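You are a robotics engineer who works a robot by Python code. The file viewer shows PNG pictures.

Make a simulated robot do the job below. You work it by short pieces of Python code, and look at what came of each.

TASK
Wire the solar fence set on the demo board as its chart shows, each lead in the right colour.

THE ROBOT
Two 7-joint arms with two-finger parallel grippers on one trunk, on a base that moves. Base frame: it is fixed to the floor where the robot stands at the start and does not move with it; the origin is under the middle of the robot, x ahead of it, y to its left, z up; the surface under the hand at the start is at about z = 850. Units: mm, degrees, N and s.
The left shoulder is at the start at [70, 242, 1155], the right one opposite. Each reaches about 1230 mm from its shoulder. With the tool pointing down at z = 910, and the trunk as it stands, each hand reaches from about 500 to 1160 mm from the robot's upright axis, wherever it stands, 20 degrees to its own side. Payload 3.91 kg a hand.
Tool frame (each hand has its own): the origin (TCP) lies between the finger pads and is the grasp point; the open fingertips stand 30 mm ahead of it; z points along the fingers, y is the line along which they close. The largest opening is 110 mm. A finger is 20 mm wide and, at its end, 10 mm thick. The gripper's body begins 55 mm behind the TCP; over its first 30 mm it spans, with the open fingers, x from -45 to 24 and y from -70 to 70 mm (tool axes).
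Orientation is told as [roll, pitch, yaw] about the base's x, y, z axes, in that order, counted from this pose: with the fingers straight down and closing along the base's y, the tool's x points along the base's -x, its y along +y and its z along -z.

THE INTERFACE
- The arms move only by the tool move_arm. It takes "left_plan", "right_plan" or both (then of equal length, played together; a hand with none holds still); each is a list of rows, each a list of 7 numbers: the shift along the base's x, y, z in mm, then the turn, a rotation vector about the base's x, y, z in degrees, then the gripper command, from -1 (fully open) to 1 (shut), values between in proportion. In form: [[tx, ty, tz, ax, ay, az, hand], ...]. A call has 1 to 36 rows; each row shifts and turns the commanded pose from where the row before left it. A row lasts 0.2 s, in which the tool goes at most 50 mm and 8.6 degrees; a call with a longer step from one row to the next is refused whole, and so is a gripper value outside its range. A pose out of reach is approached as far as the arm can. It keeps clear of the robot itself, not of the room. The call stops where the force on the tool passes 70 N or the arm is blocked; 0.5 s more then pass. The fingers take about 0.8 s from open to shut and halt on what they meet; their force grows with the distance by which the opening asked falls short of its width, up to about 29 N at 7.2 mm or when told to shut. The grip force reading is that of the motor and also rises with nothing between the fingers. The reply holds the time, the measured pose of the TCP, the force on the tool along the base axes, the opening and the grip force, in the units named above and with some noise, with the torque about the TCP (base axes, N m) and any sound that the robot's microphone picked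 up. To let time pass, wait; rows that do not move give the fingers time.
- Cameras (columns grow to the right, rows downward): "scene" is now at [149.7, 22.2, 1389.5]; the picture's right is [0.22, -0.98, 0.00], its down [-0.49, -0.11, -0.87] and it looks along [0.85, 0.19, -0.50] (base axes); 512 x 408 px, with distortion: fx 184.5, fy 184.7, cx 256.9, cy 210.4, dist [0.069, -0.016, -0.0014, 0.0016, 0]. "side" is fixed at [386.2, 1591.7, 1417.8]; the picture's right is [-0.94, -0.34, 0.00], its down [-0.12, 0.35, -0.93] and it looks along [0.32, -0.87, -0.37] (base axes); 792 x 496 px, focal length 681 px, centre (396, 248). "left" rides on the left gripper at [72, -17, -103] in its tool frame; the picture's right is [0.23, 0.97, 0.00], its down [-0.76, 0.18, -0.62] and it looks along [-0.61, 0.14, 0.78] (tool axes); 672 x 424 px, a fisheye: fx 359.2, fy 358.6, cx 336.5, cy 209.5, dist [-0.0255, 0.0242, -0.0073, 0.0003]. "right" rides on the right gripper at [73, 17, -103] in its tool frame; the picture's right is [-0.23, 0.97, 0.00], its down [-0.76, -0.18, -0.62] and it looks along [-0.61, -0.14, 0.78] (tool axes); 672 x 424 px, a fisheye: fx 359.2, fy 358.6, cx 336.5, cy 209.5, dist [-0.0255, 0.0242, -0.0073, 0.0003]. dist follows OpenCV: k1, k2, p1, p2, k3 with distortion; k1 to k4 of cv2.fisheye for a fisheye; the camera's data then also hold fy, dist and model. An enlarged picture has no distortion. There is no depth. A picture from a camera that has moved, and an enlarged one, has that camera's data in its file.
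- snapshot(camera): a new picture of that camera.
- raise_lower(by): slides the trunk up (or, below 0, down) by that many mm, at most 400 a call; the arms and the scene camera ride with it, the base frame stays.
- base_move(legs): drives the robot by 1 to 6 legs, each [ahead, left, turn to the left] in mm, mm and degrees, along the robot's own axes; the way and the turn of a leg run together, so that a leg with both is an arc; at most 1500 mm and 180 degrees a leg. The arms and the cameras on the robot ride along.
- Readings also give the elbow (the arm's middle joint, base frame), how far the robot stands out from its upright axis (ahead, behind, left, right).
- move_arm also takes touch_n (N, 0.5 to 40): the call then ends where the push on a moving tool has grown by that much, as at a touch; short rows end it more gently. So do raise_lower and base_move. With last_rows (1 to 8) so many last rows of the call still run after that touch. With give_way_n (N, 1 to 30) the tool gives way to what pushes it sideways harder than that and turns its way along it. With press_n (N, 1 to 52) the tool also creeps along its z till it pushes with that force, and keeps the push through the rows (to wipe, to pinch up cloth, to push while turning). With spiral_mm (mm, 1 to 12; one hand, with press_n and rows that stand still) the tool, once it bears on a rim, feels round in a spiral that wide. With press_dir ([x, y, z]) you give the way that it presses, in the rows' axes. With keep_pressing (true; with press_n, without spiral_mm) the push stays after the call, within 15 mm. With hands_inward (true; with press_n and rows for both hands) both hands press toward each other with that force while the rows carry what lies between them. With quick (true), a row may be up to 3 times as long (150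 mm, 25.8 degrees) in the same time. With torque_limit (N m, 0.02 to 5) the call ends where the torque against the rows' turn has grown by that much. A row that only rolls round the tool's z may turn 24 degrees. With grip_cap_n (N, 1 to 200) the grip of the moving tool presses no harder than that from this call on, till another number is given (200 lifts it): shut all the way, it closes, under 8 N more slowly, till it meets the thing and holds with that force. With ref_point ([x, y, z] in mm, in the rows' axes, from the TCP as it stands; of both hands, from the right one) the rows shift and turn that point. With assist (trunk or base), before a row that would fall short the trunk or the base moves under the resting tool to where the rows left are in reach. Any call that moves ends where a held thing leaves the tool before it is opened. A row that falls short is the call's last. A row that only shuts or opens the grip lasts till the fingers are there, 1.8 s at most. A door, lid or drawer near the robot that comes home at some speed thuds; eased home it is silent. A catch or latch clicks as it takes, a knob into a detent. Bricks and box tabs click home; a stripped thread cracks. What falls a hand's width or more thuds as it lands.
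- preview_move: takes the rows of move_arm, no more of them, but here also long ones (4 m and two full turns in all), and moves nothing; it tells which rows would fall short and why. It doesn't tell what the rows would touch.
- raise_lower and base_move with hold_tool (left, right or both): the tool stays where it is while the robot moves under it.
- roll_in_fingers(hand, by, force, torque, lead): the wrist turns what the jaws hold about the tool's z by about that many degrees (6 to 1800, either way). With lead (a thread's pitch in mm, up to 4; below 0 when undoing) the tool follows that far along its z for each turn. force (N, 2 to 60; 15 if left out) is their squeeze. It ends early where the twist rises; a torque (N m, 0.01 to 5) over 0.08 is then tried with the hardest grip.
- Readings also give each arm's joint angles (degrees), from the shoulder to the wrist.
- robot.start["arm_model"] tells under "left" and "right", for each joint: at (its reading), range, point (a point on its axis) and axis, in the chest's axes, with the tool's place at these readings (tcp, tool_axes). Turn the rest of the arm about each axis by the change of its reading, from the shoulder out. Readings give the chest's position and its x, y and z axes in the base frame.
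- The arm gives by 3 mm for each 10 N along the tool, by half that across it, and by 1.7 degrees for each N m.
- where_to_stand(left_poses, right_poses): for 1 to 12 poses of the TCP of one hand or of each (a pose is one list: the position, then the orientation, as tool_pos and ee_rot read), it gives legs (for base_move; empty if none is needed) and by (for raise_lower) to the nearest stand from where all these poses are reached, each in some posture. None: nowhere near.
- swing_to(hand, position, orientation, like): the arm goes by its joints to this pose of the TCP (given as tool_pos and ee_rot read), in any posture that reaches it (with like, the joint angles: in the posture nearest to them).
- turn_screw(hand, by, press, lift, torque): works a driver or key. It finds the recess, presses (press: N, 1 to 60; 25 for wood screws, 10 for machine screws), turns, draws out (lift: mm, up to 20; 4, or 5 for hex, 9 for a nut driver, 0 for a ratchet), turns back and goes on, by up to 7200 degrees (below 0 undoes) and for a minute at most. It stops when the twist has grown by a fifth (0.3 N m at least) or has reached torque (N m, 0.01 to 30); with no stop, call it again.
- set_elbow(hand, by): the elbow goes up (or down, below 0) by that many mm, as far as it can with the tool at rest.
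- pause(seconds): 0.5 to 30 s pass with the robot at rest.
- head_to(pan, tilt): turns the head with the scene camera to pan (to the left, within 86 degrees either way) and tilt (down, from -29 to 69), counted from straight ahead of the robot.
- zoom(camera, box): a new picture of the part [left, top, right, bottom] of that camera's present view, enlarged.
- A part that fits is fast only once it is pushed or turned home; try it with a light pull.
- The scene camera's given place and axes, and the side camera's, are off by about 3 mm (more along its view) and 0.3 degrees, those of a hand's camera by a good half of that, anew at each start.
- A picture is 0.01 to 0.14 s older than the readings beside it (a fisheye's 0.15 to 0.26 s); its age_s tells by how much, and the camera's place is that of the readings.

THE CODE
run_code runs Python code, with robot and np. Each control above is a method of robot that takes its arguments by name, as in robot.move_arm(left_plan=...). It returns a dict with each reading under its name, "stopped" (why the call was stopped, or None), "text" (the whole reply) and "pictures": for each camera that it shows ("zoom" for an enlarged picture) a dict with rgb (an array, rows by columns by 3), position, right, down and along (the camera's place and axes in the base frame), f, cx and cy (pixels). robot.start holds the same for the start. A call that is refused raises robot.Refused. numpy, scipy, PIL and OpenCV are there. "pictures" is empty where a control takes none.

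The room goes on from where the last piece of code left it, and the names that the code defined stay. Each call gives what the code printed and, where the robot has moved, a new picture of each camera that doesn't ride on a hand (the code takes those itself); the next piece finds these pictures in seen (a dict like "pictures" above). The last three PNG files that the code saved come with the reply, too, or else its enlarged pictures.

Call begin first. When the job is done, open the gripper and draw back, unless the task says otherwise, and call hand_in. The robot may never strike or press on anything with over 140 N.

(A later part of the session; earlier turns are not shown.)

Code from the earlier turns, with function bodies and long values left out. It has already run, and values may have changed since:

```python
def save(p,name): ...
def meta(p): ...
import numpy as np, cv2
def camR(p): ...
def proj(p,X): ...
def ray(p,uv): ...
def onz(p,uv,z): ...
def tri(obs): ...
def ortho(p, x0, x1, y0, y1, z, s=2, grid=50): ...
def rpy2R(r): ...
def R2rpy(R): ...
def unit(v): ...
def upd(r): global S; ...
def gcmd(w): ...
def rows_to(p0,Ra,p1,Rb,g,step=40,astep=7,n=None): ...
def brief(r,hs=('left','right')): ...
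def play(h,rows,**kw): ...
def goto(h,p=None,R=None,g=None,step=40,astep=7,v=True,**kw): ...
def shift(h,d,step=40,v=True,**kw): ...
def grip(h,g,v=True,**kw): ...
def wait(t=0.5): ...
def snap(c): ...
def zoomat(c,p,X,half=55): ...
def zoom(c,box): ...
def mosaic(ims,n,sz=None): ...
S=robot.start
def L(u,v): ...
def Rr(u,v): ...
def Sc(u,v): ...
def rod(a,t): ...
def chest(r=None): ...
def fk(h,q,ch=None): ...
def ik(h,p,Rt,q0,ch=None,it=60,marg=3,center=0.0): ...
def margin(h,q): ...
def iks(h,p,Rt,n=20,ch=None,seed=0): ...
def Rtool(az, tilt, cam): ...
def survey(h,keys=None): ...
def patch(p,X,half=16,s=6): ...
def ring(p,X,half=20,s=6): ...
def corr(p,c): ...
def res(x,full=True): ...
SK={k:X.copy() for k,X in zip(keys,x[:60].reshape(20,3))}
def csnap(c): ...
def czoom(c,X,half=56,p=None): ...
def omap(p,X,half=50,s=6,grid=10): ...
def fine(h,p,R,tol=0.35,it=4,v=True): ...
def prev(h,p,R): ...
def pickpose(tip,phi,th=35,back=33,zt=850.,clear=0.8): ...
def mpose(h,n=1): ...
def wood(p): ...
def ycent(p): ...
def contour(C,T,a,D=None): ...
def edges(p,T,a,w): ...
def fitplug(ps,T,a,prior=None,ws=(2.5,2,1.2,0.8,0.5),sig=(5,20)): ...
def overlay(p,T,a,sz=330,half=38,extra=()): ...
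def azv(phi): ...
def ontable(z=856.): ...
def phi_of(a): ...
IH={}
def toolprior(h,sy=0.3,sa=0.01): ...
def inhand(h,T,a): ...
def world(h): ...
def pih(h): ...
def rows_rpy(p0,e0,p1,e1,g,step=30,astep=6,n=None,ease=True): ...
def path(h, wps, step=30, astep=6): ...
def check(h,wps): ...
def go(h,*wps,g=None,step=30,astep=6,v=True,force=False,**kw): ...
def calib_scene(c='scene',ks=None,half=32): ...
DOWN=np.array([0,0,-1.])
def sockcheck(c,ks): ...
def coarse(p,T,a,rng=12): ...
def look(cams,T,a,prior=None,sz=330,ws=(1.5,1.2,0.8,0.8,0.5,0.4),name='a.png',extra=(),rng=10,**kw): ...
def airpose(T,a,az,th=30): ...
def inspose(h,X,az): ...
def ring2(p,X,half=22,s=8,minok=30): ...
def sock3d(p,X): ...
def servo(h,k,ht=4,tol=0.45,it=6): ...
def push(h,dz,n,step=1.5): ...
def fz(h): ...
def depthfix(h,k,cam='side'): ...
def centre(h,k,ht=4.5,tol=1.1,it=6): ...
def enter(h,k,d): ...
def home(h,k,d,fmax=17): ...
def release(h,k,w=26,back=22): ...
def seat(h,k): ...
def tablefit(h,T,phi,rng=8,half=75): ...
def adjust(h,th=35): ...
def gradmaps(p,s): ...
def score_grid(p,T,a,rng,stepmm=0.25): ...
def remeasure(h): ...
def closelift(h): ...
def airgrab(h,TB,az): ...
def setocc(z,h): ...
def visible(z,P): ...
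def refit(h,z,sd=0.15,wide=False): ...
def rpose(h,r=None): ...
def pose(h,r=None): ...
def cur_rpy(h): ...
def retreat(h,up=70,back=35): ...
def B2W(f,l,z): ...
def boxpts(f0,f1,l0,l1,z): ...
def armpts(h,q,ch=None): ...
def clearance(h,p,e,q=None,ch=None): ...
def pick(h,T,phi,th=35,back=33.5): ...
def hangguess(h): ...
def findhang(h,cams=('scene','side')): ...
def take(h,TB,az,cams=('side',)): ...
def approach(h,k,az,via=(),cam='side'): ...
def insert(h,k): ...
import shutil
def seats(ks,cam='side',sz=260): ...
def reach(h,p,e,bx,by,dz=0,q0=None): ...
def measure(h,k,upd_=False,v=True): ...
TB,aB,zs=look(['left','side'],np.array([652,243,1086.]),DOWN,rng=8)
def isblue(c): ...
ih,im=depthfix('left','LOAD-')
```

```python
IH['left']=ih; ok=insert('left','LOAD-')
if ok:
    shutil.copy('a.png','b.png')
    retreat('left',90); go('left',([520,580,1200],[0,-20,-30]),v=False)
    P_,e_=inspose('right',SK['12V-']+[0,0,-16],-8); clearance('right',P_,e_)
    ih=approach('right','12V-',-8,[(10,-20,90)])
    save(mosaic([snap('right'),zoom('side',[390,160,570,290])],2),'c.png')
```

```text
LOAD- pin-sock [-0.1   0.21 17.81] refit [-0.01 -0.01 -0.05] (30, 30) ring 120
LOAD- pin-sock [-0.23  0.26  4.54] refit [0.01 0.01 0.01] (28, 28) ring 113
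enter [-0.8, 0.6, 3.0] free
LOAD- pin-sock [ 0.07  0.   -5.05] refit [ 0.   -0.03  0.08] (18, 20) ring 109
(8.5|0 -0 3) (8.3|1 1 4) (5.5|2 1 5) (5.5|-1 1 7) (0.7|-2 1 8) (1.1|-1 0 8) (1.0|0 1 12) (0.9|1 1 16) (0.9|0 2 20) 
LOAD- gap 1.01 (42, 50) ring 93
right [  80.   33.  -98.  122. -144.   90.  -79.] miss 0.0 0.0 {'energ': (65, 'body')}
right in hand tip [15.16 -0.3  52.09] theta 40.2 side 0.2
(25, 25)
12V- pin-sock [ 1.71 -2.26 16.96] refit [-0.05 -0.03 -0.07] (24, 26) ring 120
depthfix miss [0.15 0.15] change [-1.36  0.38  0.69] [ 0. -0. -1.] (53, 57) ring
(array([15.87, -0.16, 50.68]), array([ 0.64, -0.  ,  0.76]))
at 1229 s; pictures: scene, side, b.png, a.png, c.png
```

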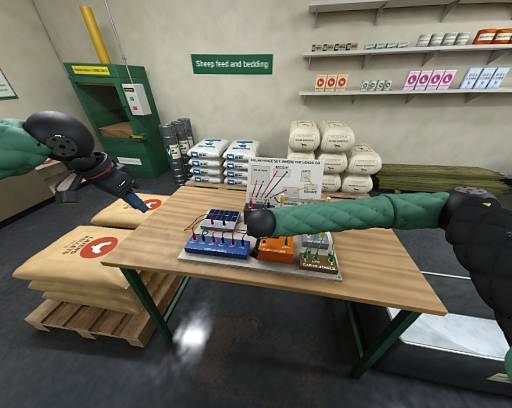

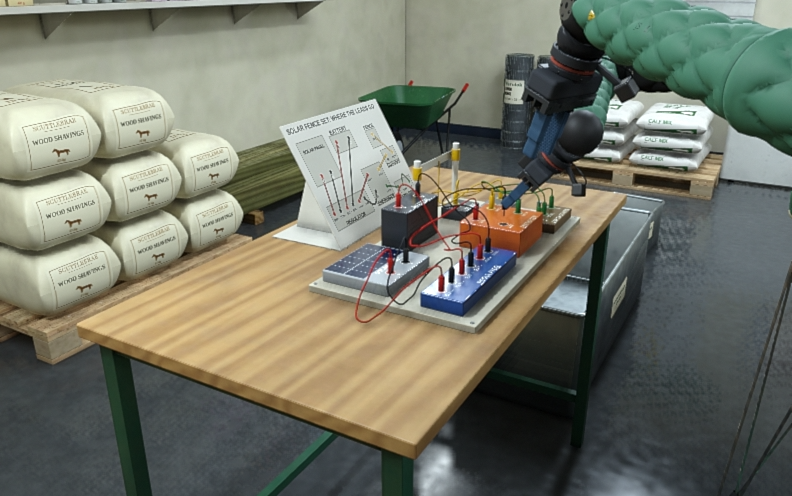

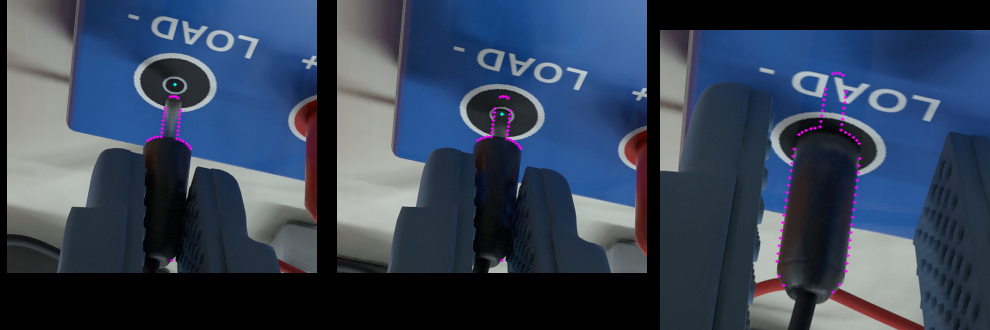

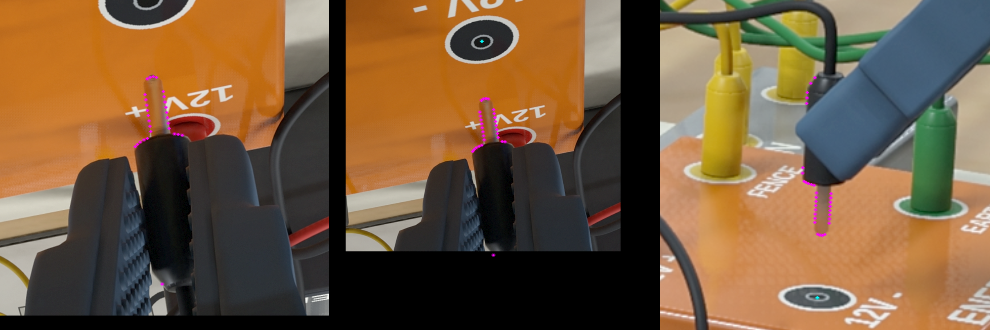

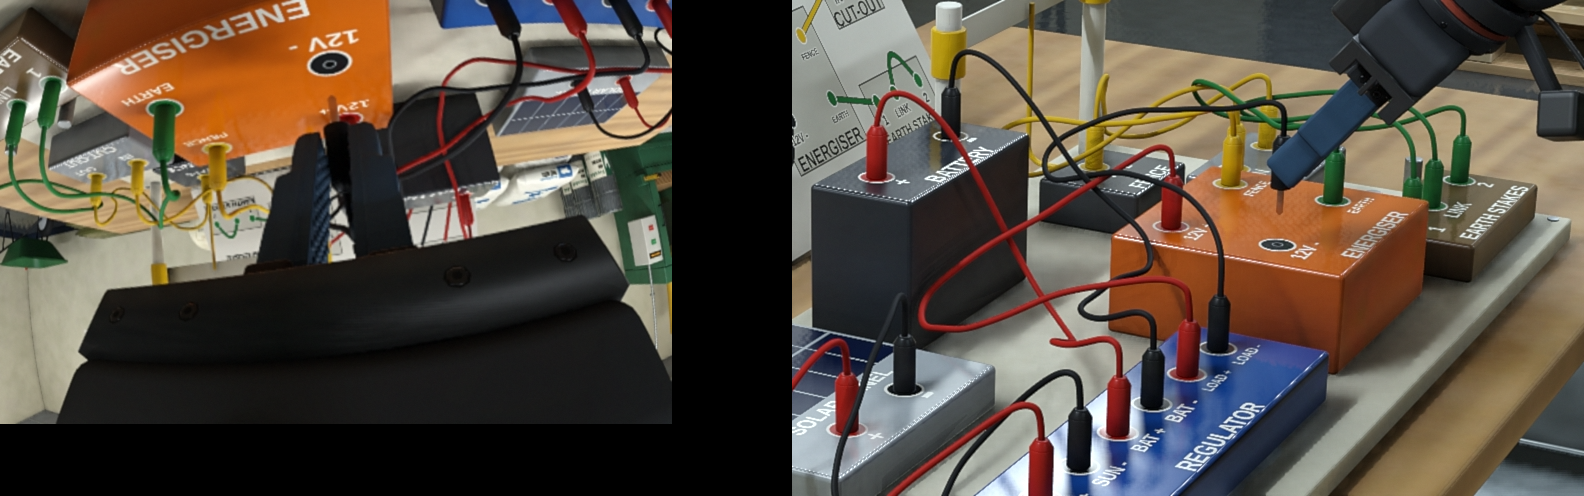

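```python
IH['right']=ih; ok=insert('right','12V-')
if ok:
    retreat('right',90,30); go('right',([500,-120,1200],[0,-25,15]),g=-1,v=False)
    go('left',([420,640,1280],[0,-20,-30]),g=-1,v=False); wait(2)
    def seatpics(ks,cam,sz=260):
        ims=[]
        for k in ks:
            z=czoom(cam,SK[k]+[0,0,15],{'side':42,'scene':24}.get(cam,56))
            if z is None: continue
            o=ring2(z,SK[k],minok=25); X=o[0] if o and np.linalg.norm(o[0]-SK[k])<4 else SK[k]
            im=overlay(z,X-[0,0,16],DOWN,sz,30); cv2.putText(im,k,(4,16),0,.55,(255,255,255),2); ims.append(im)
        return ims
    order=['SOL+','SOL-','B+','B-','SUN+','SUN-','BAT+','BAT-','LOAD+','LOAD-','12V+','12V-','FENCE','EARTH','IN','OUT','TAPE','E1','LINK','E2']
    save(mosaic(seatpics(order,'side'),5),'b.png')
```

```text
12V- pin-sock [ 0.32 -1.87 17.65] refit [-0.   -0.01  0.  ] (23, 25) ring 120
12V- pin-sock [-0.09 -0.23  4.77] refit [-0.   -0.05 -0.04] (25, 27) ring 113
enter [-1.0, -0.3, 2.9] free
12V- pin-sock [-0.2   0.09 -4.61] refit [-0.01 -0.01 -0.  ] (19, 22) ring 112
(8.4|-2 -0 2) (7.8|-1 0 2) (4.8|-3 -0 4) (5.0|-4 -1 7) (4.0|-1 -2 11) (2.3|-1 -0 8) (0.7|-1 0 10) (0.6|-2 -2 13) (0.5|-2 -2 18) 
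12V- gap -0.63 (31, 40) ring 93
at 1255 s; pictures: scene, side, a.png, b.png
```

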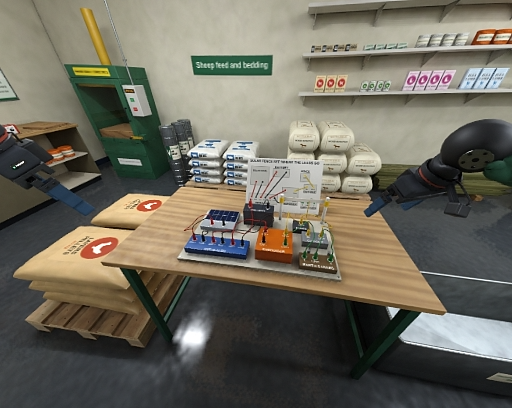

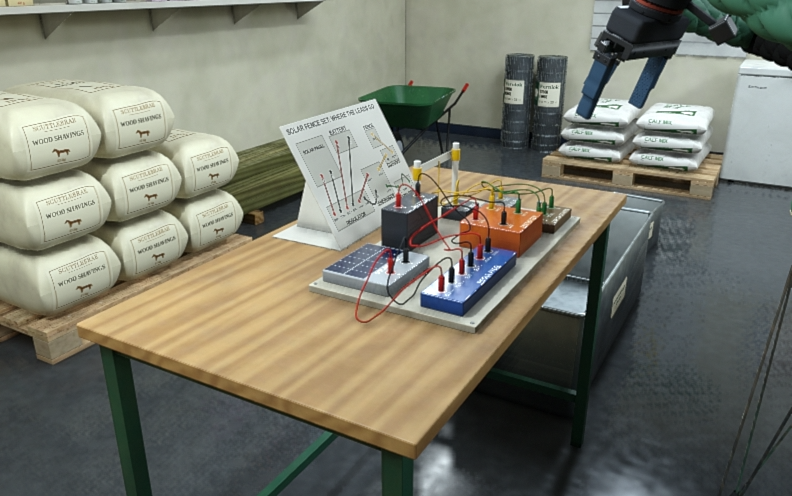

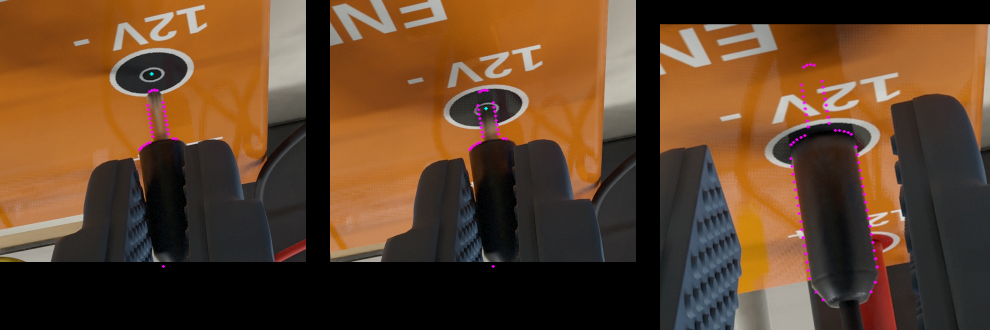

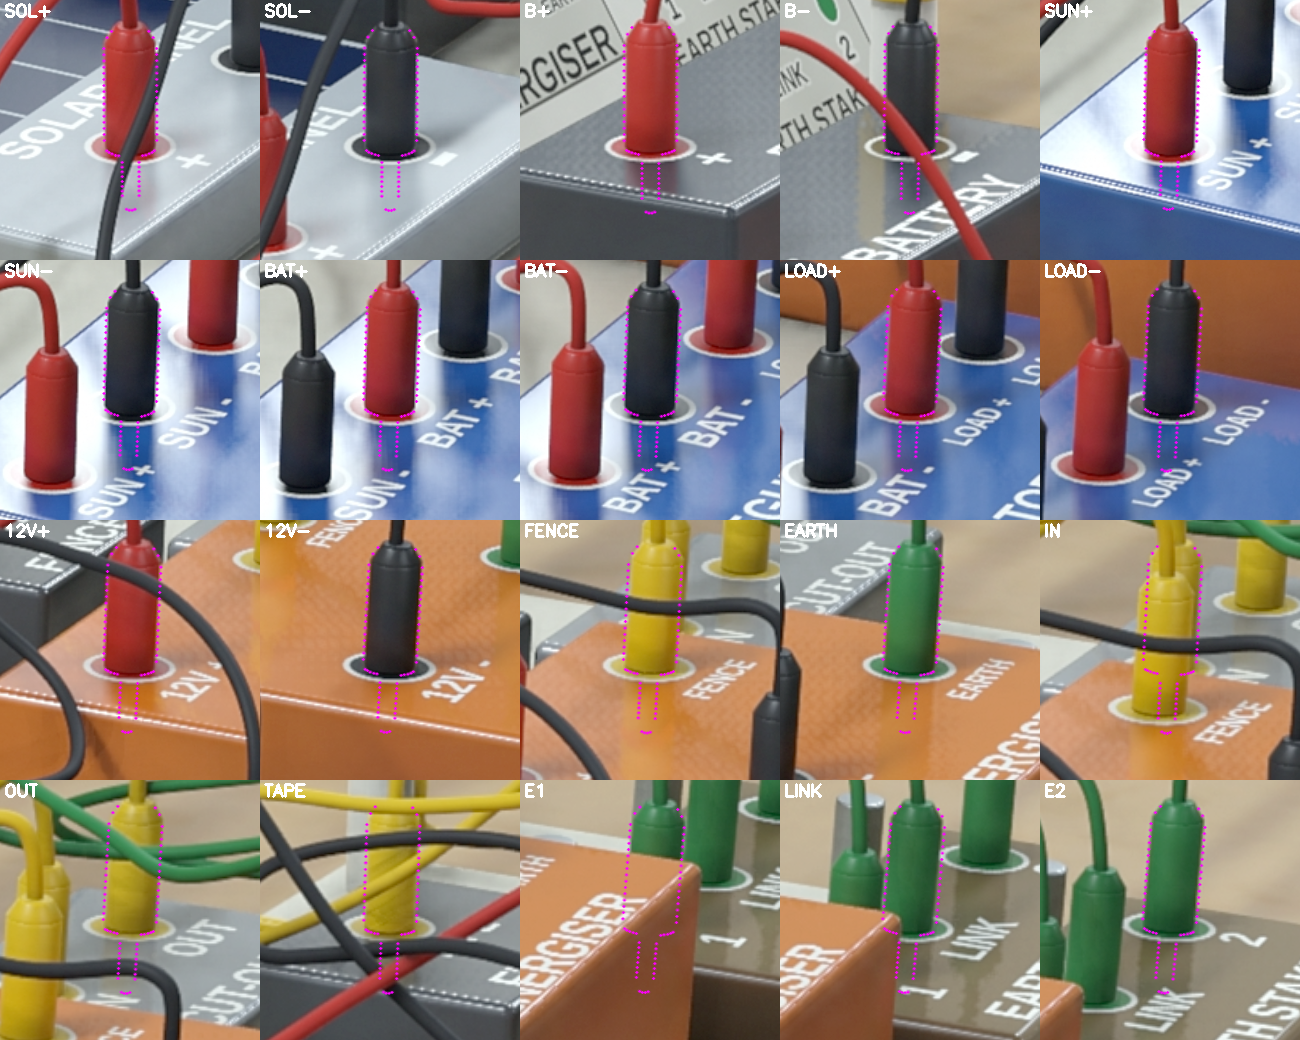

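```python
wait(10)
save(mosaic(seatpics(['IN','E1','OUT','TAPE','LOAD-'],'scene'),5),'a.png')
save(mosaic([zoom('scene',[180,190,270,270]),zoom('scene',[250,190,345,280])],2),'b.png')
save(mosaic([zoom('scene',[243,150,328,220]),zoom('side',[290,140,600,340])],2),'c.png')
brief(S)
```

```text
left pos [ 420.9  641.3 1280.5] rot [ -0.2 -19.8 -30. ] F [ 0.3 -0.1  0.3] w 109.9 gf 0.0 q [112, 88, -82, 137, 106, -91, 22]
right pos [ 499.  -120.9 1199.6] rot [  0.3 -24.9  14.6] F [-0.6 -0.1  0.6] w 110.1 gf 0.0 q [98, 81, -82, 137, -94, 81, -139]
at 1265 s; pictures: scene, side, a.png, b.png, c.png
```

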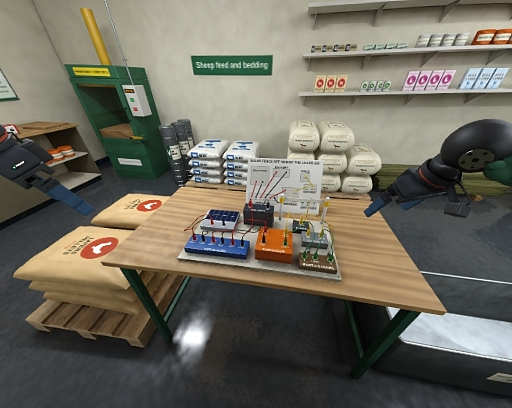

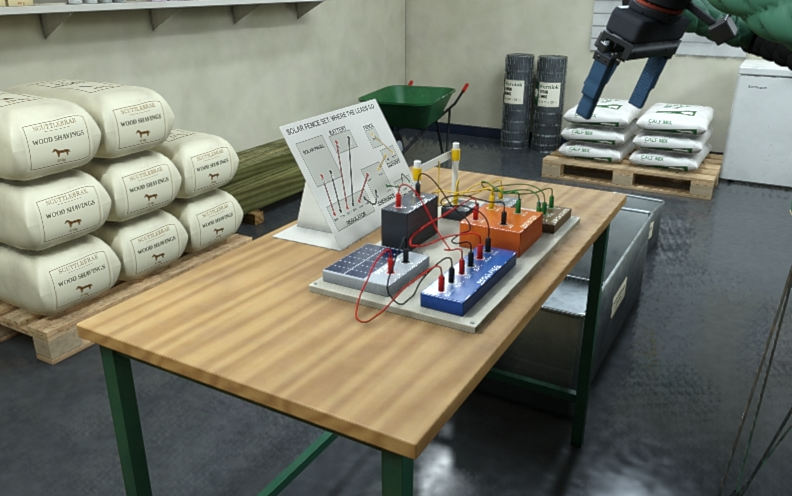

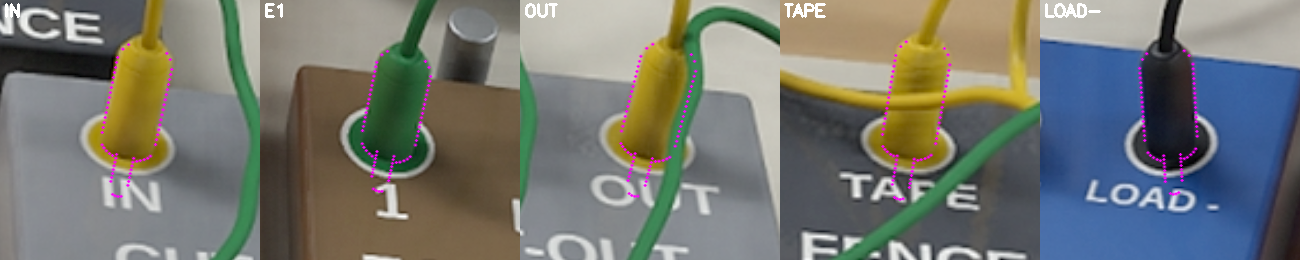

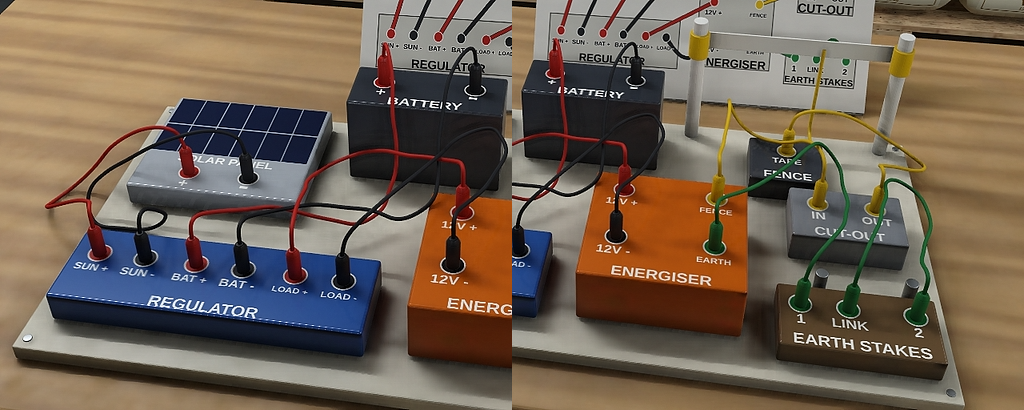

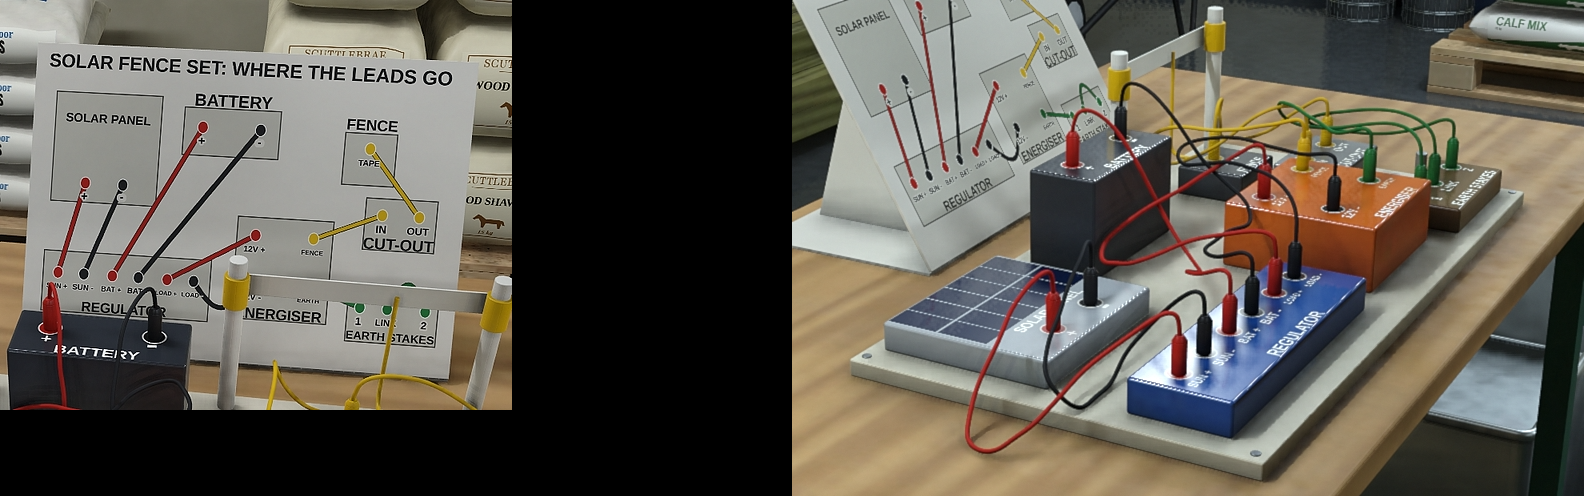

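Request:
hand_in()

```text
Handed in.
```

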